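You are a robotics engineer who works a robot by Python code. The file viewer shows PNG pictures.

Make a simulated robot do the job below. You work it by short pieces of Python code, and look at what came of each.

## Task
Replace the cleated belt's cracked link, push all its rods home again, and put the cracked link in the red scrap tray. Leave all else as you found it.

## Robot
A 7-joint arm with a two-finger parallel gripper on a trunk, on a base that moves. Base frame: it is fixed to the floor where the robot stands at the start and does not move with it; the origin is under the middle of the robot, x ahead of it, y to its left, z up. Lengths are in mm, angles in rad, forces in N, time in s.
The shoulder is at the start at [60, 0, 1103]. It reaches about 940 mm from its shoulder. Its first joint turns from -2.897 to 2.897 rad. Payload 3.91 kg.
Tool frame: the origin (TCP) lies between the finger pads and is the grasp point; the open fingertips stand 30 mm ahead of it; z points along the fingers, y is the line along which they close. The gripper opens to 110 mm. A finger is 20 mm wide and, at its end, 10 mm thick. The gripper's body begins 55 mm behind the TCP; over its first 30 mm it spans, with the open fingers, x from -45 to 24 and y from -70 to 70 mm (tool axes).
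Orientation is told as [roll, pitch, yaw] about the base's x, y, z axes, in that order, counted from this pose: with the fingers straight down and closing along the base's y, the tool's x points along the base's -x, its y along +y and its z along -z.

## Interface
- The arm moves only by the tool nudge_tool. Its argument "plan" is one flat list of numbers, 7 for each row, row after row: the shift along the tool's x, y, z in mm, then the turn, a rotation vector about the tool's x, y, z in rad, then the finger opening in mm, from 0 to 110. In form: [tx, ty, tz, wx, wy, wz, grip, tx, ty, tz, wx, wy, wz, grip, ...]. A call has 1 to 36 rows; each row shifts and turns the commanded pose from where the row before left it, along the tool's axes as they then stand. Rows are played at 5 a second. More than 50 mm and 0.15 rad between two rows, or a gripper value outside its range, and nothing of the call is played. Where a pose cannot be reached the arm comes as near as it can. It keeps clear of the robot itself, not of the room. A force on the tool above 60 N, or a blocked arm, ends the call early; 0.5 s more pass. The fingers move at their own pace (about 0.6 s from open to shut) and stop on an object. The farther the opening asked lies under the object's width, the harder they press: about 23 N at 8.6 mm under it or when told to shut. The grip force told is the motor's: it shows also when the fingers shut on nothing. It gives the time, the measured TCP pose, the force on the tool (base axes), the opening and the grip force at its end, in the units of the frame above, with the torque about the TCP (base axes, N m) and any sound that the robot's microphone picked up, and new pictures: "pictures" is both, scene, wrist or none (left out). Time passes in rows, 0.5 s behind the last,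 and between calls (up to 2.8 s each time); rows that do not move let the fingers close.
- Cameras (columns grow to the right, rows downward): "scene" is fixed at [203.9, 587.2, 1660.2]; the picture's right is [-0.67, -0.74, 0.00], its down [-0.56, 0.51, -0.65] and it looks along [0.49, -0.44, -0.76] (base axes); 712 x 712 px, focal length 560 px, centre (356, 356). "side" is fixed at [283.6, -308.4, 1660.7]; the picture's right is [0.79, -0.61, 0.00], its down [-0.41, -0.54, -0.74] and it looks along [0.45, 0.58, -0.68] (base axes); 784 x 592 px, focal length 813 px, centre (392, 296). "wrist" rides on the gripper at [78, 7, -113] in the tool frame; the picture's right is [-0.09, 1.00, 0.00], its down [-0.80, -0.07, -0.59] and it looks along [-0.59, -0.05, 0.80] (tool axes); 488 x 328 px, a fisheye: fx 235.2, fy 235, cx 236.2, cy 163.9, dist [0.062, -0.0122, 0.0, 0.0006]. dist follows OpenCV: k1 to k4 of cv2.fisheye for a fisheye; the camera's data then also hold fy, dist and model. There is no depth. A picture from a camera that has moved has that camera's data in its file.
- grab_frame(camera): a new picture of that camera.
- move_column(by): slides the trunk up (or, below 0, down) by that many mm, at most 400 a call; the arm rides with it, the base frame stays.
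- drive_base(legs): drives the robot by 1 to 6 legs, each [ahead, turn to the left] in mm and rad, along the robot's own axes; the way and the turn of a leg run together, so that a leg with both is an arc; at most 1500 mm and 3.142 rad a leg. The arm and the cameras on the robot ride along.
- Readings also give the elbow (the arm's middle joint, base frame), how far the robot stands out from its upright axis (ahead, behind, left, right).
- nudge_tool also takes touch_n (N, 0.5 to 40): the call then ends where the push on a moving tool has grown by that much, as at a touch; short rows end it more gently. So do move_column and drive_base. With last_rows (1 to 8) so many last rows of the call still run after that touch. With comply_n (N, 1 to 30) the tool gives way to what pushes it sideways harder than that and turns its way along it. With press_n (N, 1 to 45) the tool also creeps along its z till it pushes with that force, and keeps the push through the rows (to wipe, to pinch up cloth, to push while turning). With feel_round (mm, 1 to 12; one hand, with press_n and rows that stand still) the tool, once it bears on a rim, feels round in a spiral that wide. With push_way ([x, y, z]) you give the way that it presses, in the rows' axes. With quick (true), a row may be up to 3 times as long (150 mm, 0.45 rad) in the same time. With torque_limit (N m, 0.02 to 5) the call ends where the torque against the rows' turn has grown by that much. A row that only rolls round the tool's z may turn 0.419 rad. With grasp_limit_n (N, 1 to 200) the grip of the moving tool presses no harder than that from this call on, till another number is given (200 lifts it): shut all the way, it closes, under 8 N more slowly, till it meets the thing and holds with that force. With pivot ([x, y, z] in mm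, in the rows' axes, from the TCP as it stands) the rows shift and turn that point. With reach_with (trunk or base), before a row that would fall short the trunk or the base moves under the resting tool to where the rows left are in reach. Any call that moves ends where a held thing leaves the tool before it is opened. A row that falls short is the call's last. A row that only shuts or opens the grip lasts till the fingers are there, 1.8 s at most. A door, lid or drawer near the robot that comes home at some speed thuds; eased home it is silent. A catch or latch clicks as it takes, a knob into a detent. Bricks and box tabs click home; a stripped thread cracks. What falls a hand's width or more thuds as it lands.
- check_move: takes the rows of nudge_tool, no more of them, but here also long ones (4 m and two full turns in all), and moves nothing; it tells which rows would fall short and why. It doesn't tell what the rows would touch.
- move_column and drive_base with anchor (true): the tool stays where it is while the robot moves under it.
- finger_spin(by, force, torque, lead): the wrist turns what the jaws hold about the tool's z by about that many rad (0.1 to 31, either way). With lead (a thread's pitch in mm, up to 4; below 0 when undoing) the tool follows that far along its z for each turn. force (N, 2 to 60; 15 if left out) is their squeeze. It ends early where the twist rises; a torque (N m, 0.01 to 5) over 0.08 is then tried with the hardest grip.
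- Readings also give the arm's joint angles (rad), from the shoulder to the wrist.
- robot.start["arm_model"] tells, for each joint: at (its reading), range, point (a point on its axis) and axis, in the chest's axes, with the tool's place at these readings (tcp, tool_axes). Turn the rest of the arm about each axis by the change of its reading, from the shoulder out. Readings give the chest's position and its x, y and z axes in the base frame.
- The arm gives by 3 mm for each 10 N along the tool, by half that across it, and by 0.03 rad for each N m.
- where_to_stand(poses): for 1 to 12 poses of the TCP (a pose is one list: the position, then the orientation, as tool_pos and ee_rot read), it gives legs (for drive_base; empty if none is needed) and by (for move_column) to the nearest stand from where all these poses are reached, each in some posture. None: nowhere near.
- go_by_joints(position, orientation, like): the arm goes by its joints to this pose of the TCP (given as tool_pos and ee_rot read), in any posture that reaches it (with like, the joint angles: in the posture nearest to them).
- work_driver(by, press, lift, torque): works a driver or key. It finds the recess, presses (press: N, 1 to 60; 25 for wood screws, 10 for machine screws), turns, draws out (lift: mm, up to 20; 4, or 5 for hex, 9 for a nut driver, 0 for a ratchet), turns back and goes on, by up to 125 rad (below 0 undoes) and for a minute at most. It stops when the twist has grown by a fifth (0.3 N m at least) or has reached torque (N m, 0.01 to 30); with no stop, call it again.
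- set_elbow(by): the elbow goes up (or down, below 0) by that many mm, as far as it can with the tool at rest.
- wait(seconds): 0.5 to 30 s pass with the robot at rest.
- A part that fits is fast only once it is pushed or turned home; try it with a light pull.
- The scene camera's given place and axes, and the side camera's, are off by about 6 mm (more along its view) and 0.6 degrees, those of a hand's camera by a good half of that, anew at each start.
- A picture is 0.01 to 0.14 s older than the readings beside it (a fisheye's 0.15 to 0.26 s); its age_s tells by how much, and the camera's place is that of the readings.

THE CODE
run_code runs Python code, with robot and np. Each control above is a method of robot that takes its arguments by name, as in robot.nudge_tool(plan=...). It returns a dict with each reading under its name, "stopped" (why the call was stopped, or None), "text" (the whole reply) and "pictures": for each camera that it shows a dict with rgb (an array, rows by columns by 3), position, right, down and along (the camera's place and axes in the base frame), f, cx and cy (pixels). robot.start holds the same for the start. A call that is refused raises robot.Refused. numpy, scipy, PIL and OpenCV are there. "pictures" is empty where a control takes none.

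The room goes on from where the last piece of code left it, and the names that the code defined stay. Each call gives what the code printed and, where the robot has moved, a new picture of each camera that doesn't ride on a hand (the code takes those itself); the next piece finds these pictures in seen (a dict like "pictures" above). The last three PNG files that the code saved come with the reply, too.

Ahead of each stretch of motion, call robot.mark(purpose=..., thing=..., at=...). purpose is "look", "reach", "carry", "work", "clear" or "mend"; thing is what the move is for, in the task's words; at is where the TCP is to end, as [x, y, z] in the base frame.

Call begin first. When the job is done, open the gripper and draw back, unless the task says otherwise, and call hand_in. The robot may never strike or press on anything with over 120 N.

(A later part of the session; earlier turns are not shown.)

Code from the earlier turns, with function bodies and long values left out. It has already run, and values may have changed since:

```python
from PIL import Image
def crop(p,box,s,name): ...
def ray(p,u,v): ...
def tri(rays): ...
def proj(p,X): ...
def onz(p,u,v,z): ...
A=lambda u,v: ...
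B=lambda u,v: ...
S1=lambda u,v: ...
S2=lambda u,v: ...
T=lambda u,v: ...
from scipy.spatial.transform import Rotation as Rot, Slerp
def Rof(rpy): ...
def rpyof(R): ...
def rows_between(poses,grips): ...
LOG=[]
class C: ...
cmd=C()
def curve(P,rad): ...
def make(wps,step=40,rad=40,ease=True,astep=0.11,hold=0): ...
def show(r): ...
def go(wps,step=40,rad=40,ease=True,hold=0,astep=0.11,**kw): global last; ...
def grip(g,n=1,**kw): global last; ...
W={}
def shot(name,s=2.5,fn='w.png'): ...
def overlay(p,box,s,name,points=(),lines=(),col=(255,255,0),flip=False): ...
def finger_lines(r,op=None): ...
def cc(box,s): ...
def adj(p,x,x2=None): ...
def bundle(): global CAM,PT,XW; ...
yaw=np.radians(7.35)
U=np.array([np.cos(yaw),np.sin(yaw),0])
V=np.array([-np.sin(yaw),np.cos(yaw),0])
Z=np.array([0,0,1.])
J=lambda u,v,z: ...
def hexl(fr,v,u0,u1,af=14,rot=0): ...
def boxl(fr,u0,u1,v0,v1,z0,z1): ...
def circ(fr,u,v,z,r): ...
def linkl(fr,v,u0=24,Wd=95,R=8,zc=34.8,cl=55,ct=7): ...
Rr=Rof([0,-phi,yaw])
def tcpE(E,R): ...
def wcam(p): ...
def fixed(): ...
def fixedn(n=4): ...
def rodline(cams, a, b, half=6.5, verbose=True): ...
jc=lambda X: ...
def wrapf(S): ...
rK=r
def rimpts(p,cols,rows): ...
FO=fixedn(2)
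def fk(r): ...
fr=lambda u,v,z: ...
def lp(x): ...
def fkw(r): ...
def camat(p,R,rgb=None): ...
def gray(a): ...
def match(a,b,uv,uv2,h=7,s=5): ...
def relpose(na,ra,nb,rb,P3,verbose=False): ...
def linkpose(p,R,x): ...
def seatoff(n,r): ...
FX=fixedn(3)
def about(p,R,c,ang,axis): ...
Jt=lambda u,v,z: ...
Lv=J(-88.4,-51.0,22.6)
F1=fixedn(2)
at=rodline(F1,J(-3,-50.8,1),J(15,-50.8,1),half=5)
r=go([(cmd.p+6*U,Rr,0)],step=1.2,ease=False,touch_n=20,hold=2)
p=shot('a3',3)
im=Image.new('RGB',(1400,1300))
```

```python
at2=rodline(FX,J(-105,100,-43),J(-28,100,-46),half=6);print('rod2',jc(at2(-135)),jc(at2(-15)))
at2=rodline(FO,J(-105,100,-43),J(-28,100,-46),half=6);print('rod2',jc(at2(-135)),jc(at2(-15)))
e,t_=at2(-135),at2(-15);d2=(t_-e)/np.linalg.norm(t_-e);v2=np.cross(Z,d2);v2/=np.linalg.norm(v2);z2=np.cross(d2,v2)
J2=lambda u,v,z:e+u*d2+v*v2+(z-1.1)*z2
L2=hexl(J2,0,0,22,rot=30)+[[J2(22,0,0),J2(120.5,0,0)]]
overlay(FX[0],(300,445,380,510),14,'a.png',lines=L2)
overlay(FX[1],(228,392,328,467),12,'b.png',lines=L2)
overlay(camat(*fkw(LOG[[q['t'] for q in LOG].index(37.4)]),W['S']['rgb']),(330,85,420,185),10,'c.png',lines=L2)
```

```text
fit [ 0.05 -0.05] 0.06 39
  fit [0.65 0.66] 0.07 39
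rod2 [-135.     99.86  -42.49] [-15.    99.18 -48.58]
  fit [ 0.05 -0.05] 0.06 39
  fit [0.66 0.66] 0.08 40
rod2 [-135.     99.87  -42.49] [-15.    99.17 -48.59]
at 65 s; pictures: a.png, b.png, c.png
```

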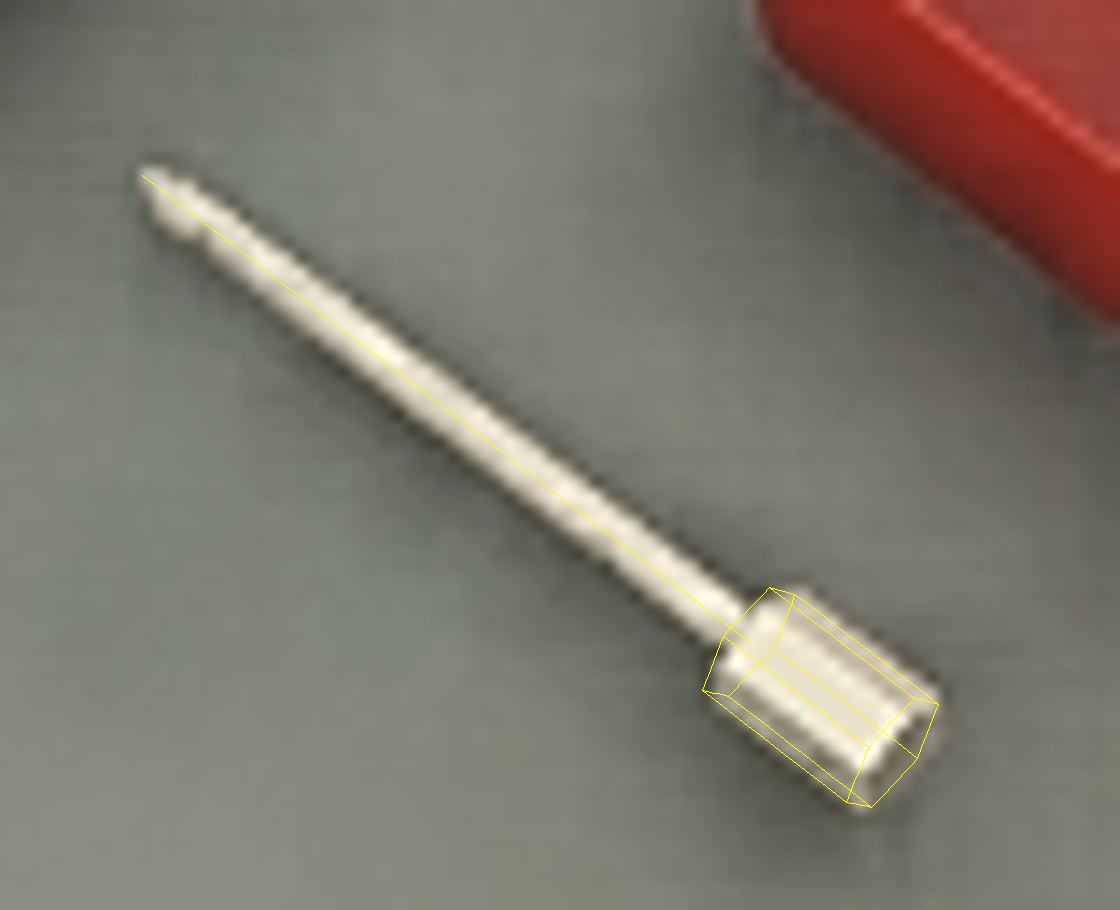

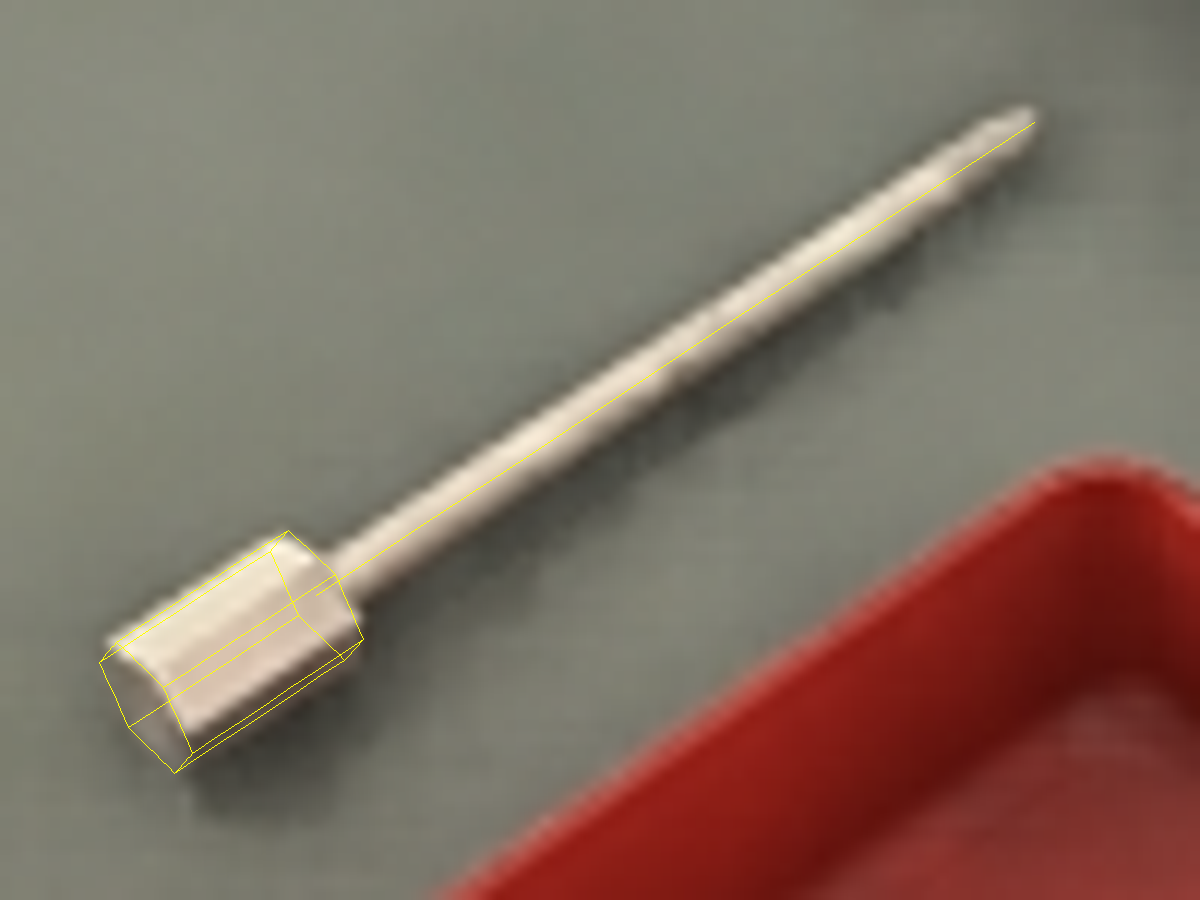

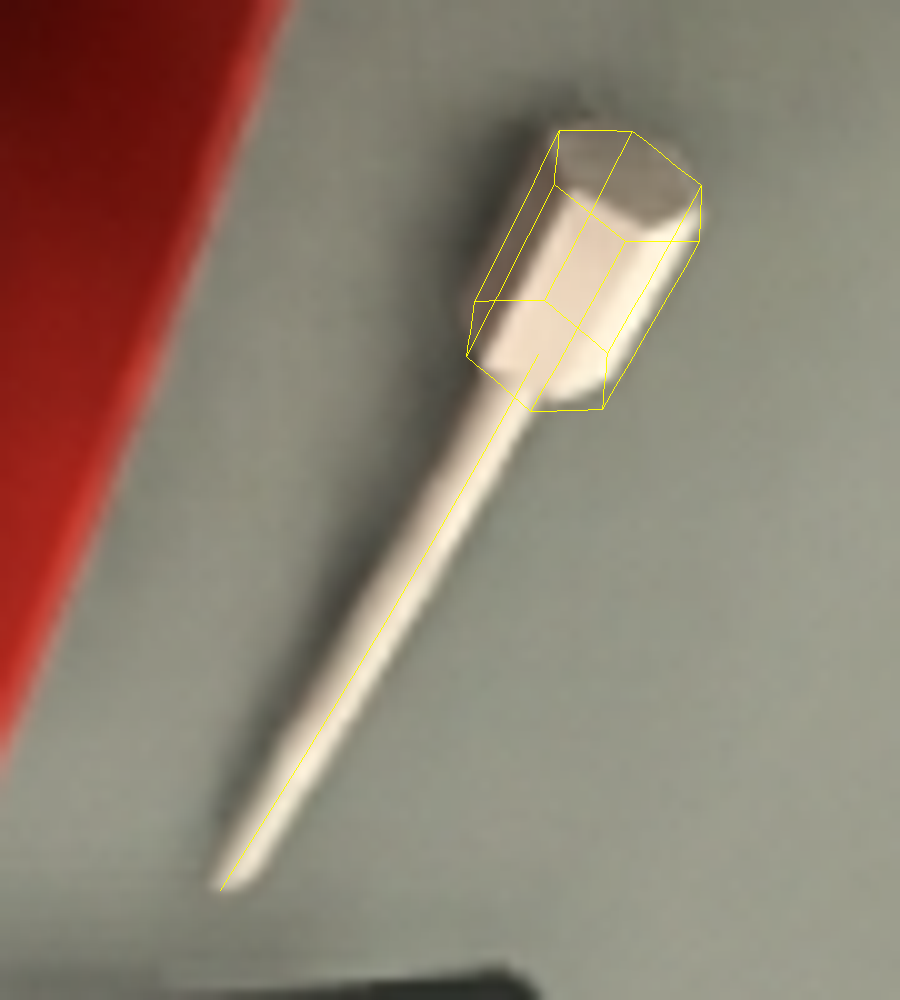

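```python
robot.mark(purpose="clear",thing="the right rod",at=[float(x) for x in J(-20,-50.9,70)])
back=J(-8.6,-50.9,21.5)
ps=[(cmd.p,Rr),(back,Rr),(back,Rr),(back,Rr)]
r=robot.nudge_tool(plan=rows_between(ps,[0,30,30]));cmd.p=back;cmd.g=30;LOG.append(r);show(r)
y2=yaw+np.arctan2(-0.7,120); R2=Rof([0,-np.radians(6),y2])
E2=J(-135.3+3.6,100.1,0);E2[2]=824.6
GP=tcpE(E2,R2);print(GP,jc(GP))
robot.mark(purpose="reach",thing="the loose rod",at=[float(x) for x in GP])
wps=[(back+48*Z-14*U,Rr,30),(GP+92*Z+8*U-14*V,R2,30),(GP+24*Z,R2,30)]
r=go(wps,step=38,rad=35,hold=1)
p=shot('b1',3); rb1=r
overlay(camat(*fkw(r),p['rgb']),(140,60,340,200),7,'w.png',lines=hexl(J2,0,0,22)+[[J2(22,0,0),J2(120.5,0,0)]])
print(jc(fkw(r)[0]),jc(cmd.p),rpyof(fkw(r)[1]))
```

```text
t 66.3 stop None pos [651.3 168.9 895.4] rot [-0.003, -0.31, 0.128] F [0.3, -0.6, 1.4] M [0.03, 0.01, -0.02] open 29.8 0.1
   cmd [650.2 169.5 895.2] [ 0.    -0.314  0.128] d [ 1.1 -0.6  0.2]
    mean force: [-0.01, 0.18, 0.47]
    joint angles: [-0.501, 0.593, -0.117, 2.152, -0.237, 0.105, 0.518]
    joints allow a turn about the tool's z of: [3.84, -4.538]
[505.72406582 303.13264397 854.43565686] [-134.84  100.12  -19.31]
t 68.5 stop None pos [507.  304.5 877.6] rot [0.0, -0.104, 0.121] F [-1.5, -0.1, 0.0] M [0.01, -0.03, -0.03] open 29.8 0.1
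   cmd [505.7 303.1 878.4] [-0.    -0.105  0.122] d [ 1.3  1.4 -0.8]
    joint angles: [-0.881, 0.606, -0.065, 2.164, -0.113, 0.297, 0.817]
    joints allow a turn about the tool's z of: [3.316, -4.712]
[-132.94  100.19    3.79] [-134.84  100.12    4.69] [-0.00267483 -0.10425316  0.11912042]
at 69 s; pictures: scene, side, w.png
```

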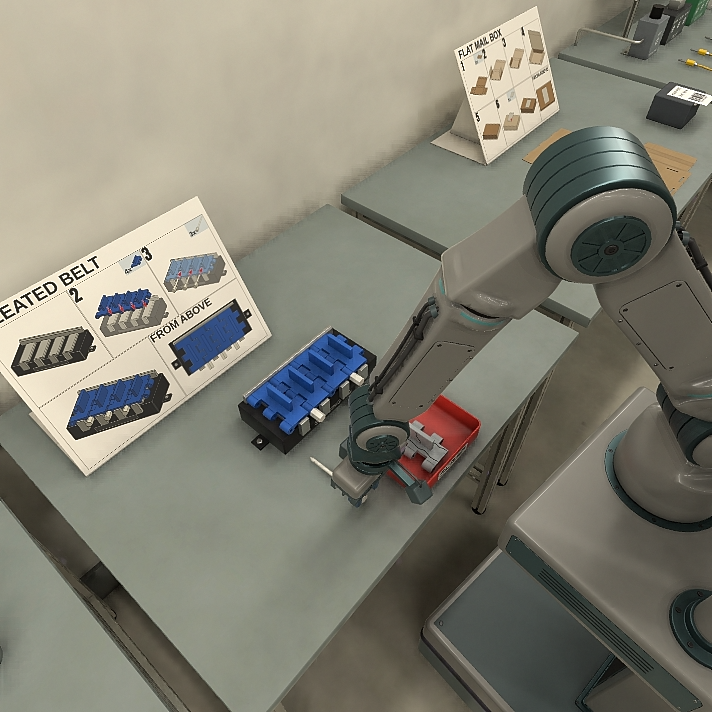

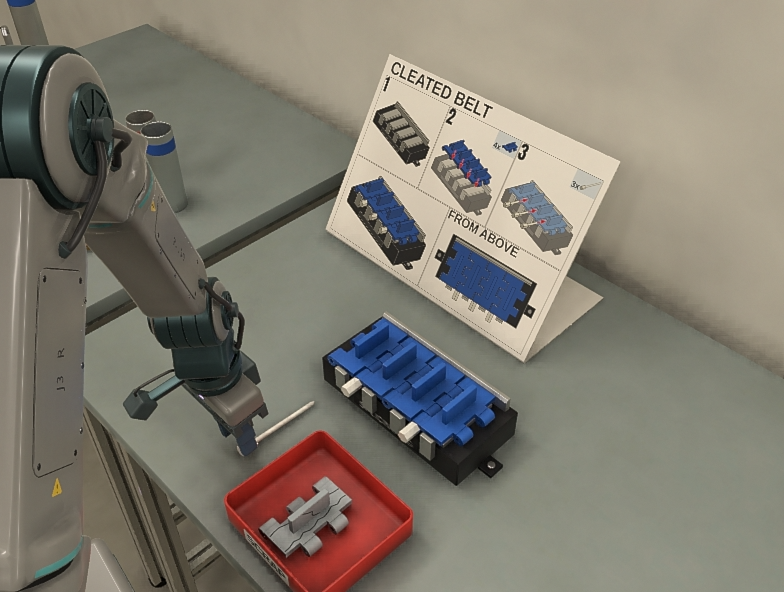

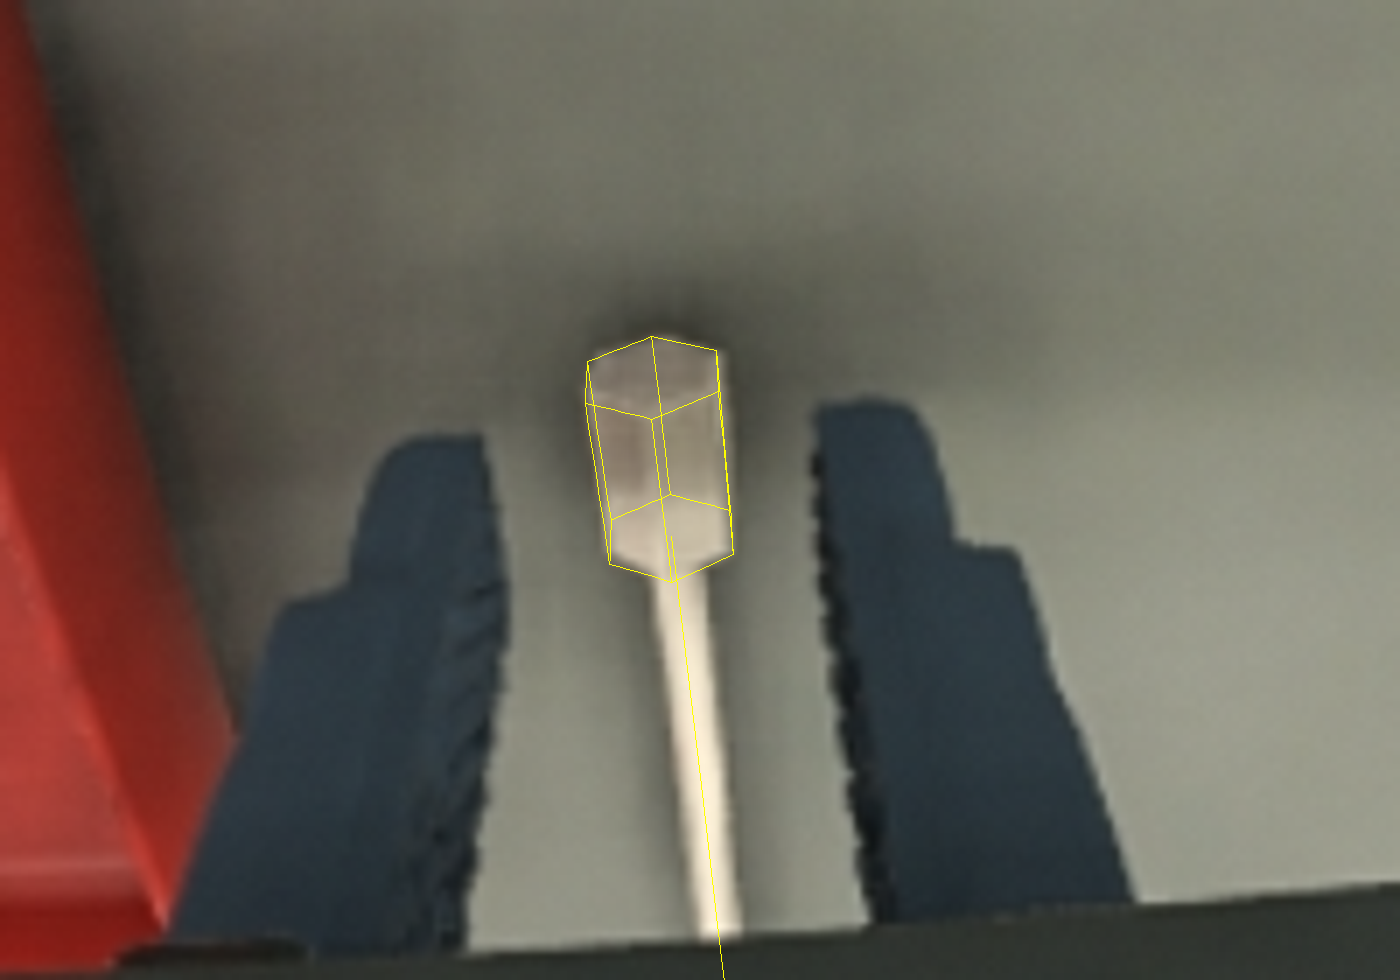

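```python
GP2=GP-1.2*U
r=go([(GP2,R2,30)],step=5,ease=False,touch_n=3)
print(jc(fkw(r)[0]))
r=grip(0,4)
p=shot('b2',3); rb2=r
overlay(camat(*fkw(r),p['rgb']),(140,60,340,200),7,'w.png',lines=hexl(J2,0,0,22)+[[J2(22,0,0),J2(120.5,0,0)]])
print(jc(fkw(r)[0]),jc(cmd.p),rpyof(fkw(r)[1]))
Fb=fixedn(2)
at=rodline(Fb,J(-75,99.5,-45),J(-25,99.3,-47),half=6);print('rod2',jc(at(-135)),jc(at(-15)))
```

```text
t 70.0 stop None pos [505.9 303.7 853.8] rot [0.0, -0.104, 0.121] F [-0.1, -0.1, -0.2] M [0.03, 0.0, 0.0] open 29.8 0.0
   cmd [504.5 303.  854.4] [-0.    -0.105  0.122] d [ 1.4  0.7 -0.6]
    joint angles: [-0.888, 0.665, -0.07, 2.161, -0.112, 0.241, 0.822]
    joints allow a turn about the tool's z of: [3.316, -4.887]
[-134.4   100.47  -19.8 ]
t 71.2 stop None pos [505.9 303.9 853.6] rot [0.0, -0.104, 0.121] F [0.2, 0.5, 0.2] M [0.01, 0.01, 0.0] open 15.1 23.2
   cmd [504.5 303.  854.4] [-0.    -0.105  0.122] d [ 1.4  0.9 -0.8]
    mean force: [0.03, 0.09, 0.0]
    joint angles: [-0.888, 0.665, -0.07, 2.161, -0.112, 0.241, 0.822]
    joints allow a turn about the tool's z of: [3.316, -4.887]
[-134.4   100.47  -19.8 ] [-136.04  100.12  -19.31] [-0.00221241 -0.10405195  0.1206063 ]
  fit [ 0.42 -0.16] 0.06 39
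  fit [0.72 0.14] 0.06 40
rod2 [-135.    100.92  -42.57] [-15.    98.28 -48.32]
at 71 s; pictures: scene, side, w.png
```

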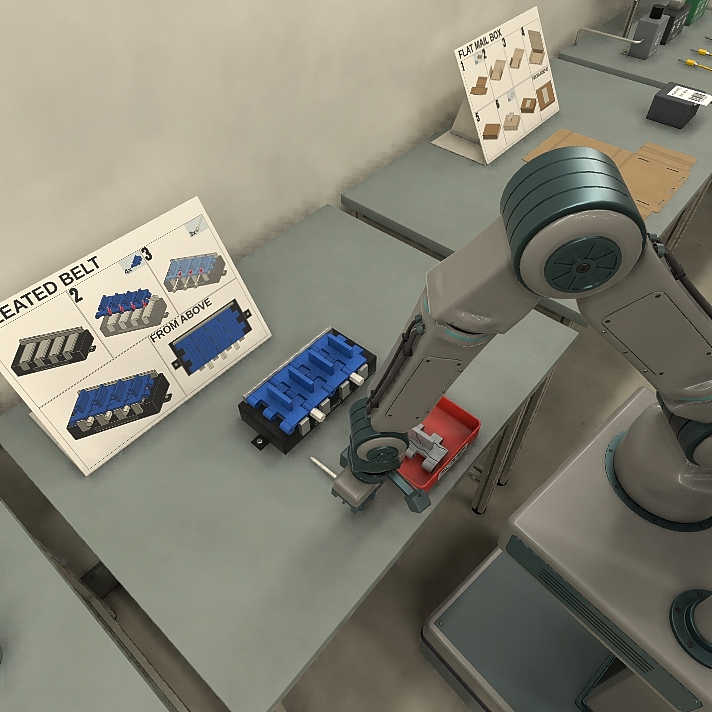

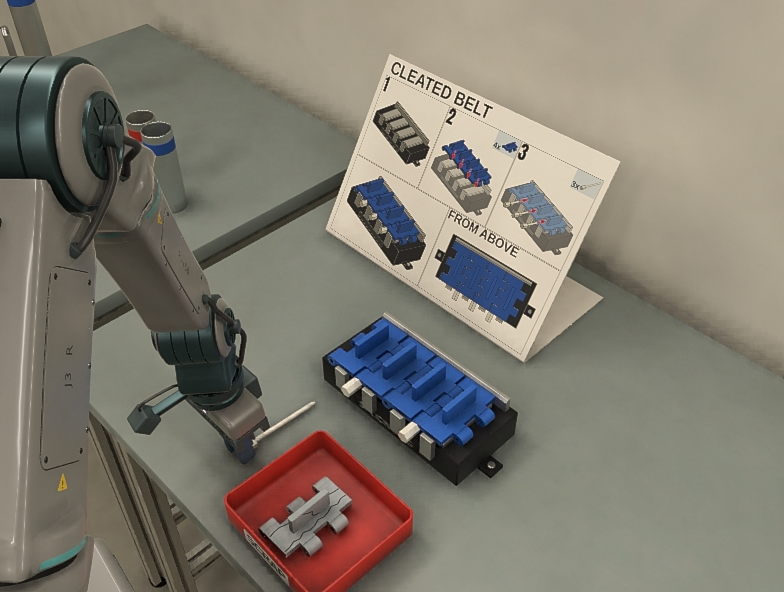

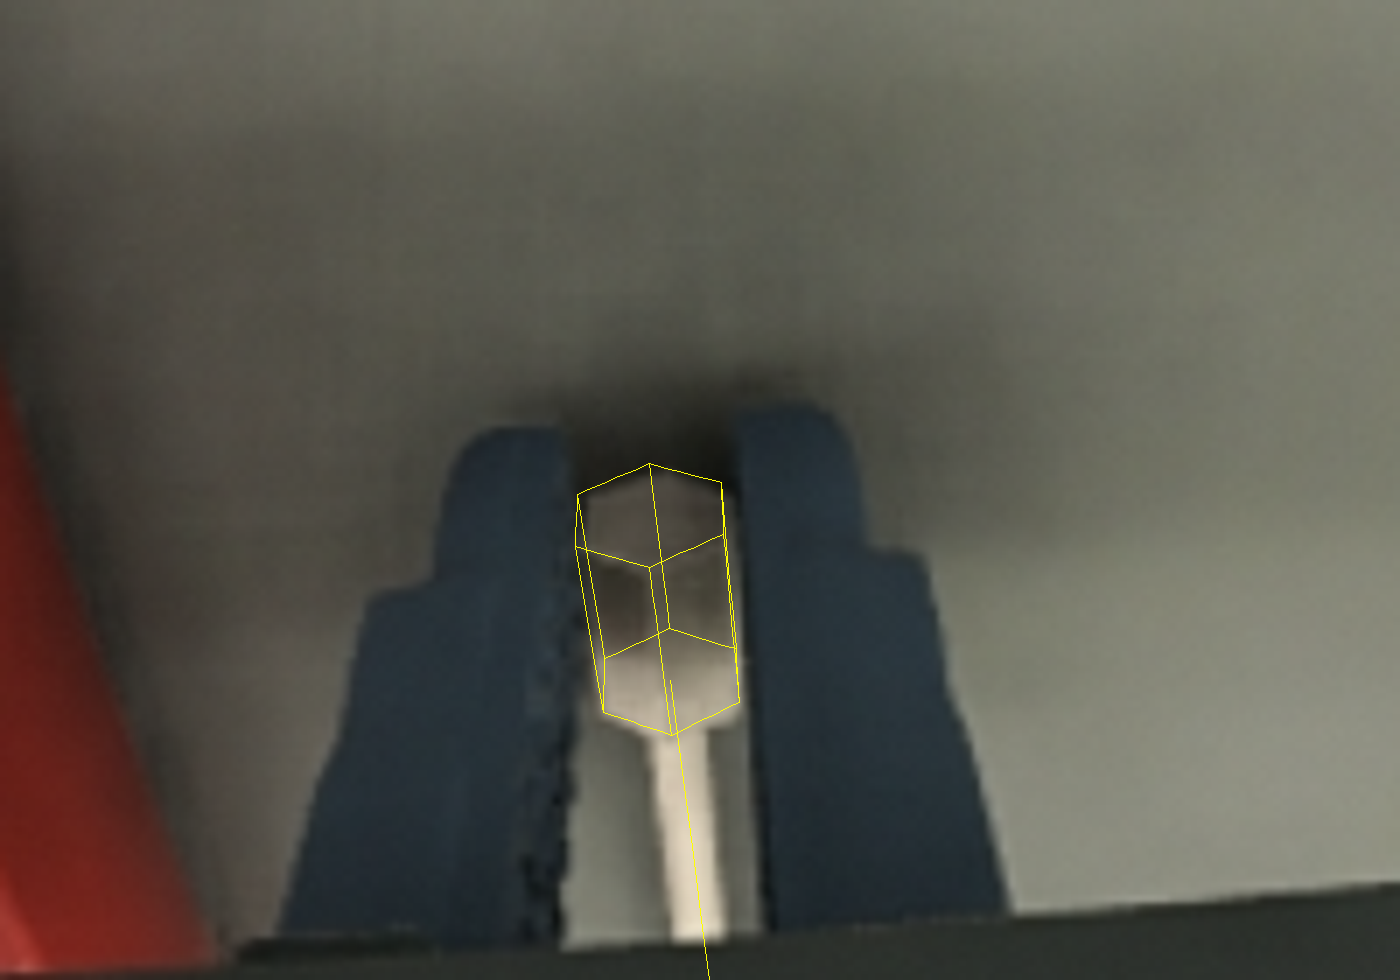

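```python
e0,t0=at(-135.3),at(-15);d0=(t0-e0)/np.linalg.norm(t0-e0)
def align(d,frac_yaw=1.):
    pitch=np.arcsin(d[2]);yw=np.arctan2(d@V,d@U)
    return Rot.from_rotvec(-yw*frac_yaw*Z).as_matrix()@Rot.from_rotvec(pitch*V).as_matrix()
Q=align(d0,.6);Ri=Q@cmd.R
PI=J(-111,-0.3,1.1)+Q@(cmd.p-e0);print(jc(PI),rpyof(Ri))
robot.mark(purpose="carry",thing="the loose rod, to the new link's bore",at=[float(x) for x in PI])
wps=[(cmd.p+66*Z+3*U,Ri,0),(PI+22*Z-6*U,Ri,0),(PI,Ri,0)]
r=go(wps,step=20,rad=25,hold=1)
p=shot('b3',3); rb3=r
Fc=fixedn(3)
at=rodline(Fc,J(-45,0,1),J(0,0,1),half=7);print('rod2',jc(at(-111)),jc(at(9.5)),jc(fkw(r)[0]),jc(cmd.p),rpyof(fkw(r)[1]))
L=circ(J,22.3,0,0,8.5)+circ(J,22.3,0,0,3.5)+[[J(-60,0,0),J(22.3,0,0)]]
overlay(Fc[0],(305,365,395,440),12,'a.png',lines=L,points=[J(9.5,0,0)])
overlay(Fc[1],(315,375,425,470),11,'b.png',lines=L,points=[J(9.5,0,0)])
im=Image.new('RGB',(1400,900))
im.paste(overlay(W['b2'],(200,110,270,200),10,None),(0,0));im.paste(overlay(W['b3'],(200,110,270,200),10,None),(700,0));im.save('w.png')
```

```text
[-112.83   -1.13   24.29] [ 0.000282   -0.1525191   0.13558843]
t 73.8 stop None pos [541.5 205.7 896.2] rot [-0.004, -0.149, 0.133] F [-0.4, -0.6, -0.1] M [0.01, 0.02, 0.03] open 15.1 23.0
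   cmd [540.5 205.5 898. ] [ 0.    -0.153  0.136] d [ 1.   0.2 -1.8]
    joint angles: [-0.661, 0.497, -0.08, 2.314, -0.157, 0.201, 0.613]
    joints allow a turn about the tool's z of: [3.665, -4.712]
  fit [0.11 0.89] 0.06 40
  fit [0.53 1.19] 0.09 39
rod2 [-111.     -0.95    1.73] [ 9.5  -2.3   0.46] [-112.13   -0.53   23.85] [-112.83   -1.13   24.29] [-0.00293394 -0.1502161   0.13240999]
at 74 s; pictures: scene, side, a.png, b.png, w.png
```

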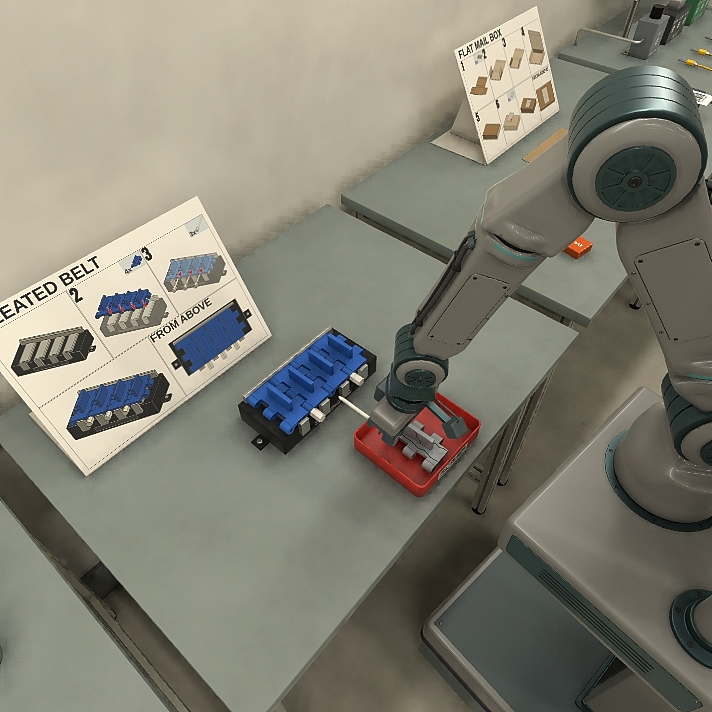

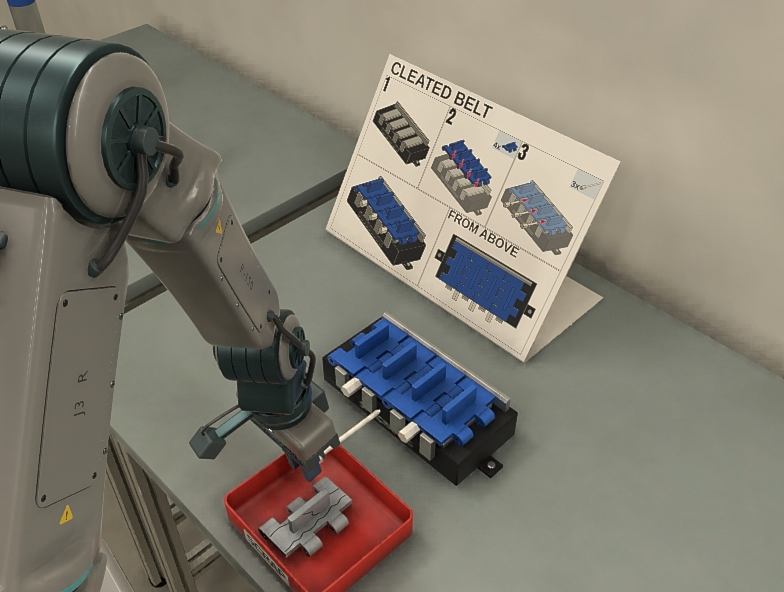

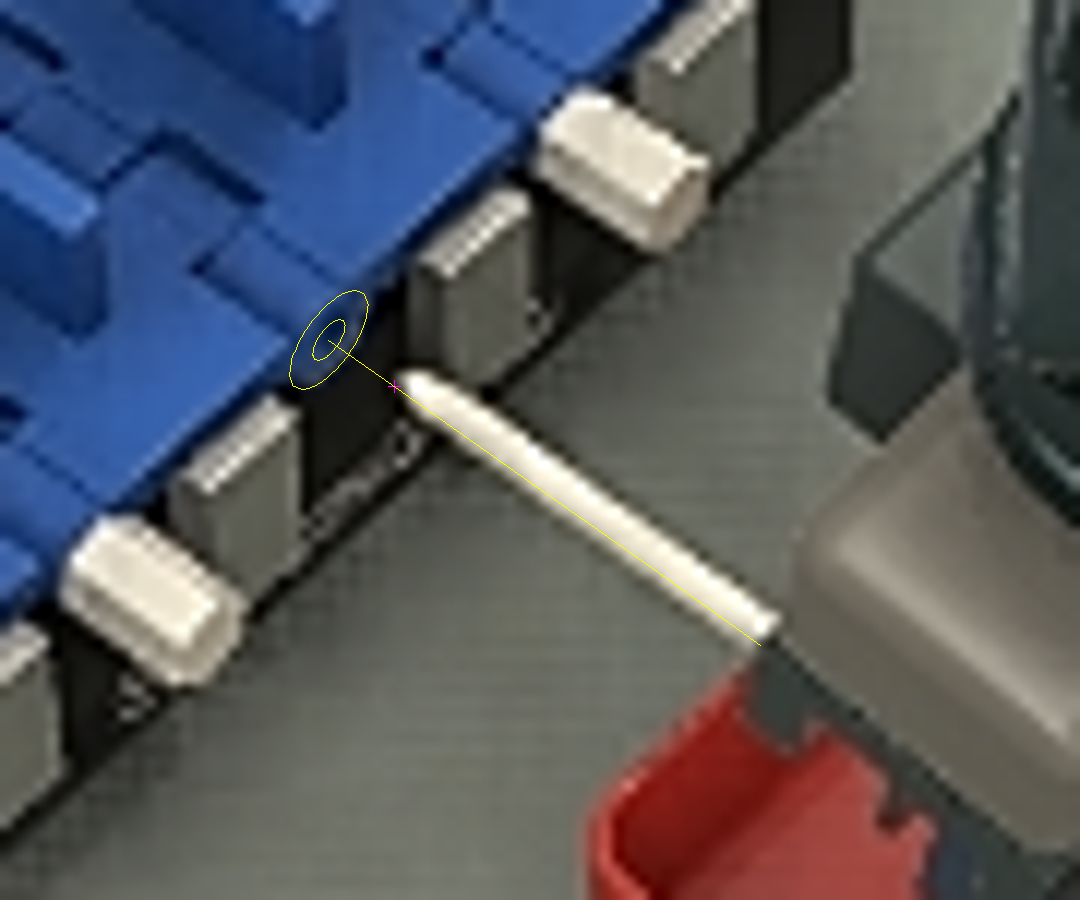

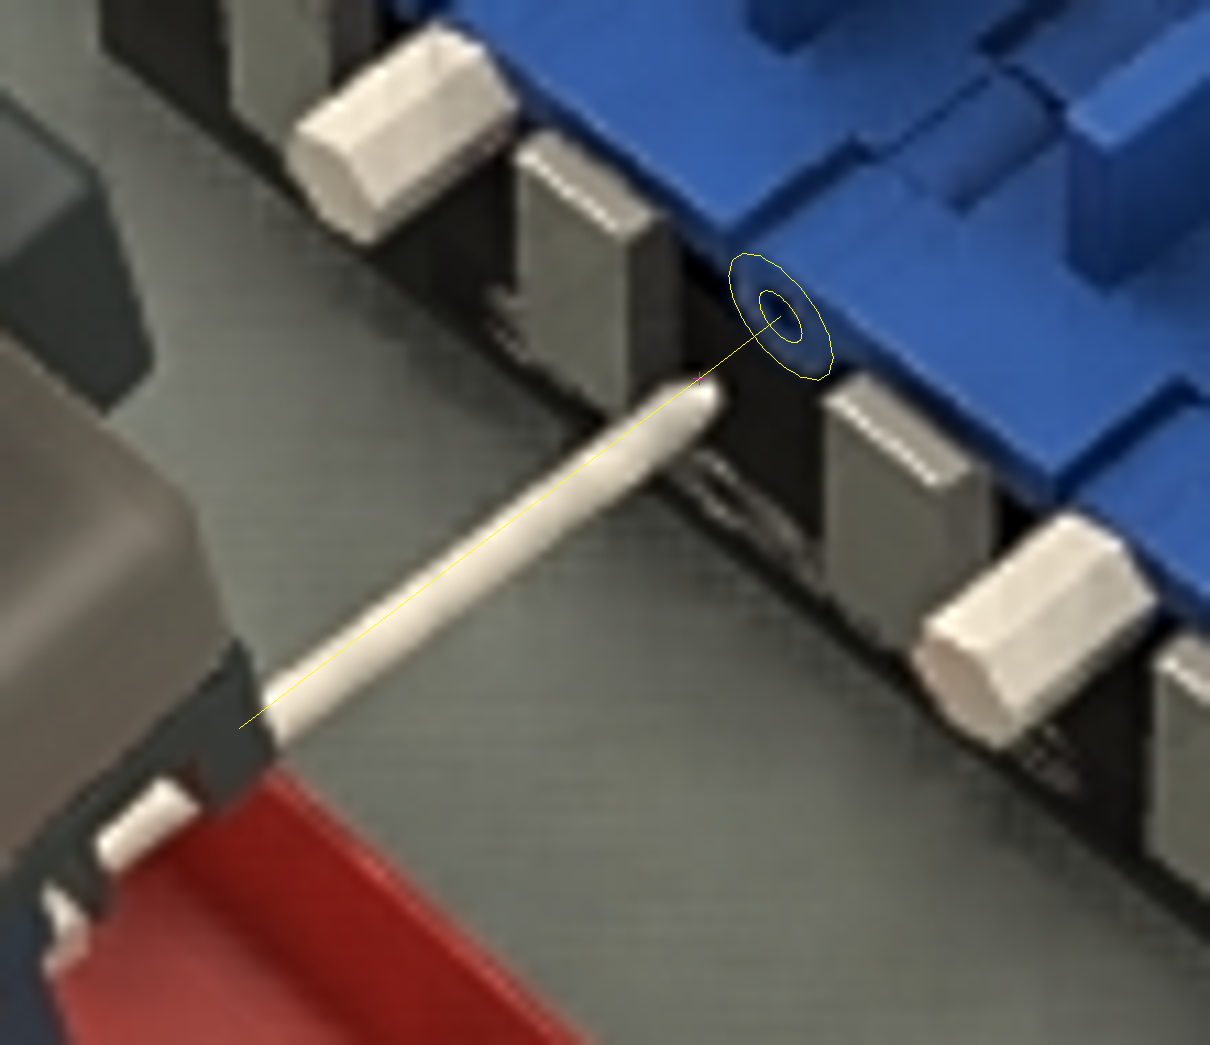

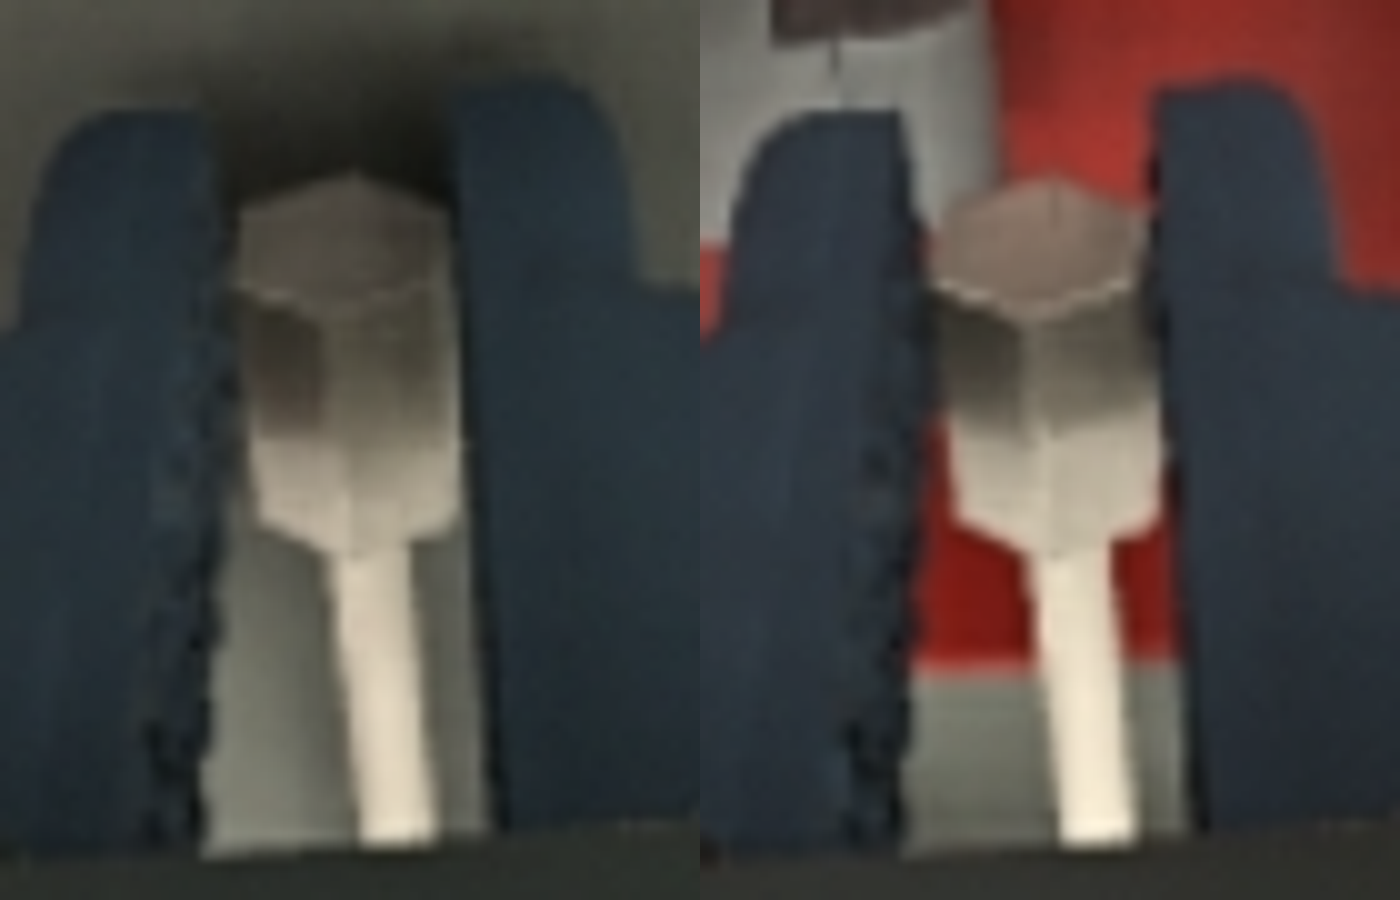

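```python
robot.mark(purpose="work",thing="push the rod through the new link and home",at=[float(x) for x in PI+112*U])
e0,t0=at(-111),at(9.5);d0=(t0-e0)/np.linalg.norm(t0-e0)
Q=align(d0);Ri2=Q@cmd.R;PI2=J(-103,-0.5,1.35)+Q@(cmd.p-e0)
r=go([(PI2,Ri2,0)],step=3,ease=False,hold=1)
Fd=fixedn(3)
at=rodline(Fd,J(-40,0,1),J(8,0,1),half=6);print('rod2',jc(at(-103)),jc(at(17.5)),jc(fkw(r)[0]),jc(cmd.p),rpyof(fkw(r)[1]))
overlay(Fd[0],(315,375,375,425),16,'a.png',lines=L,points=[J(17.5,0,0)])
overlay(Fd[1],(345,380,415,440),15,'b.png',lines=L,points=[J(17.5,0,0)])
```

```text
t 74.8 stop None pos [550.3 207.6 897.9] rot [-0.004, -0.163, 0.14] F [0.1, 0.0, 0.3] M [0.0, 0.02, -0.02] open 15.1 22.9
   cmd [548.1 206.9 897.6] [ 0.    -0.163  0.147] d [2.2 0.7 0.3]
    joint angles: [-0.661, 0.506, -0.087, 2.299, -0.164, 0.195, 0.607]
    joints allow a turn about the tool's z of: [3.665, -4.538]
  fit [0.02 0.51] 0.06 40
  fit [0.06 0.07] 0.08 39
rod2 [-103.     -0.46    1.79] [17.5  -0.65  1.75] [-104.27   -0.23   23.34] [-105.07   -0.71   23.89] [-0.00355279 -0.16326344  0.14005365]
at 75 s; pictures: scene, side, a.png, b.png
```

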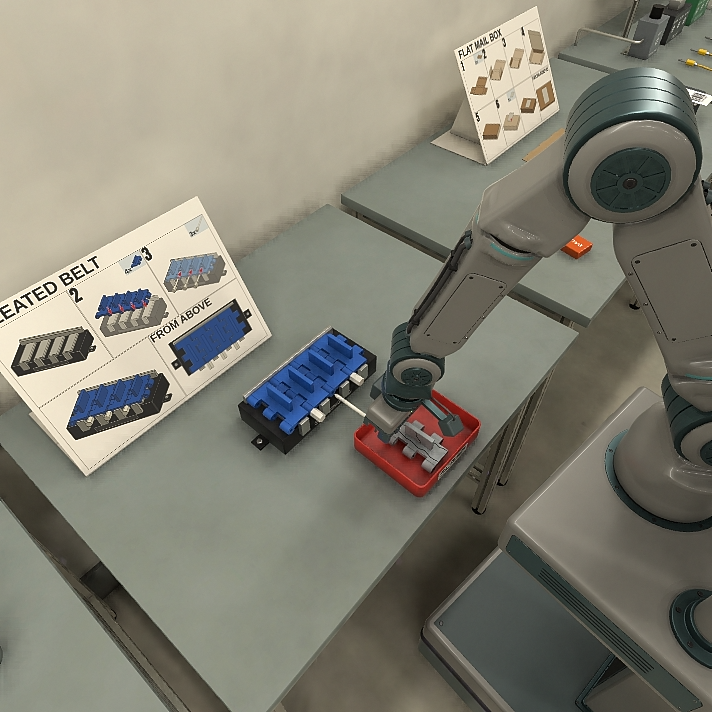

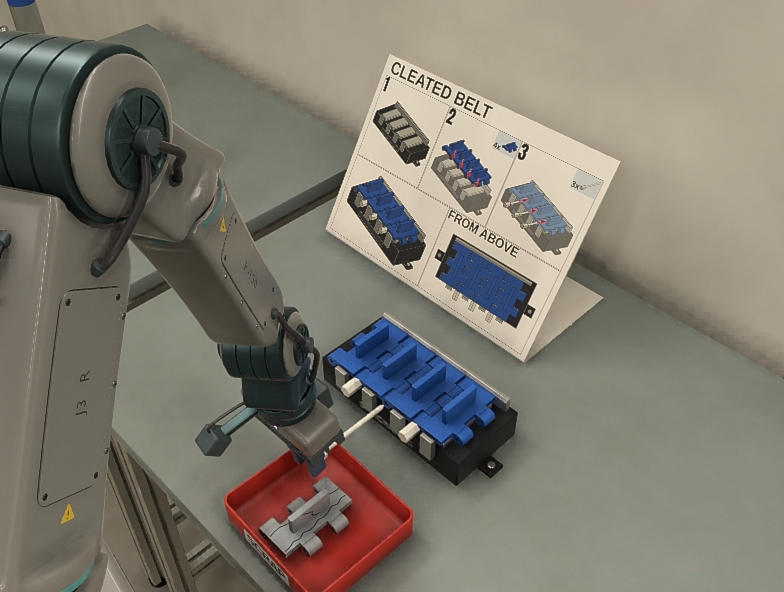

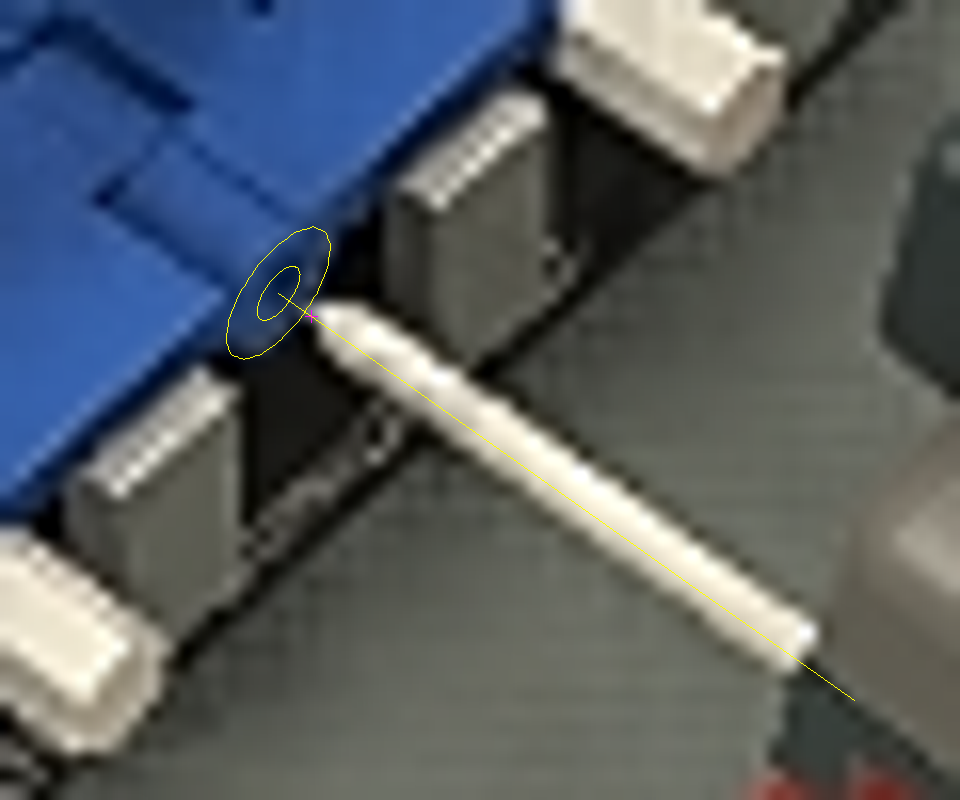

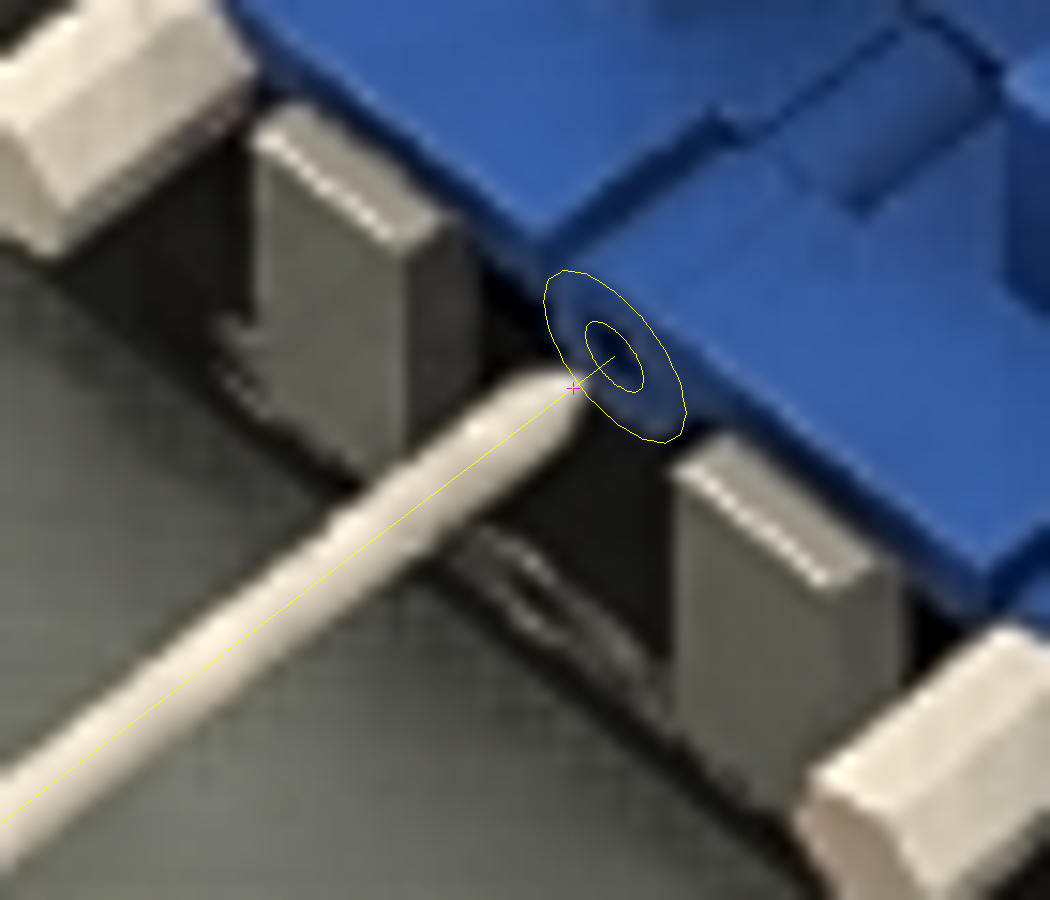

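```python
base=PI2-0.4*Z+0.2*V
r=go([(base+3*U,Ri2,0),(base+42*U,Ri2,0)],step=3.5,rad=1,ease=False,touch_n=5)
Fe=fixedn(2)
at=rodline(Fe,J(-2,0,1),J(15,0,1),half=5);print('rod2',jc(at(-61)),jc(at(22)),jc(fkw(r)[0]),jc(cmd.p),rpyof(fkw(r)[1]))
p=shot('b4',3); rb4=r
overlay(p,(140,70,340,200),7,'w.png')
overlay(Fe[1],(335,350,445,450),10,'b.png',lines=L)
```

```text
t 77.7 stop None pos [590.5 212.  898.7] rot [-0.004, -0.16, 0.142] F [-0.5, -0.3, -0.8] M [0.01, 0.09, 0.0] open 15.1 23.0
   cmd [589.8 212.5 897.2] [ 0.    -0.163  0.147] d [ 0.7 -0.5  1.5]
    joint angles: [-0.576, 0.555, -0.045, 2.175, -0.161, 0.269, 0.548]
    joints allow a turn about the tool's z of: [3.665, -4.538]
  fit [-0.17  0.71] 0.08 39
  fit [-0.1   0.35] 0.07 35
rod2 [-61.   -1.8   2.4] [22.   -0.63  1.54] [-62.24  -0.74  24.05] [-63.07  -0.51  23.49] [-0.00499689 -0.16056771  0.1442545 ]
at 78 s; pictures: scene, side, w.png, b.png
```

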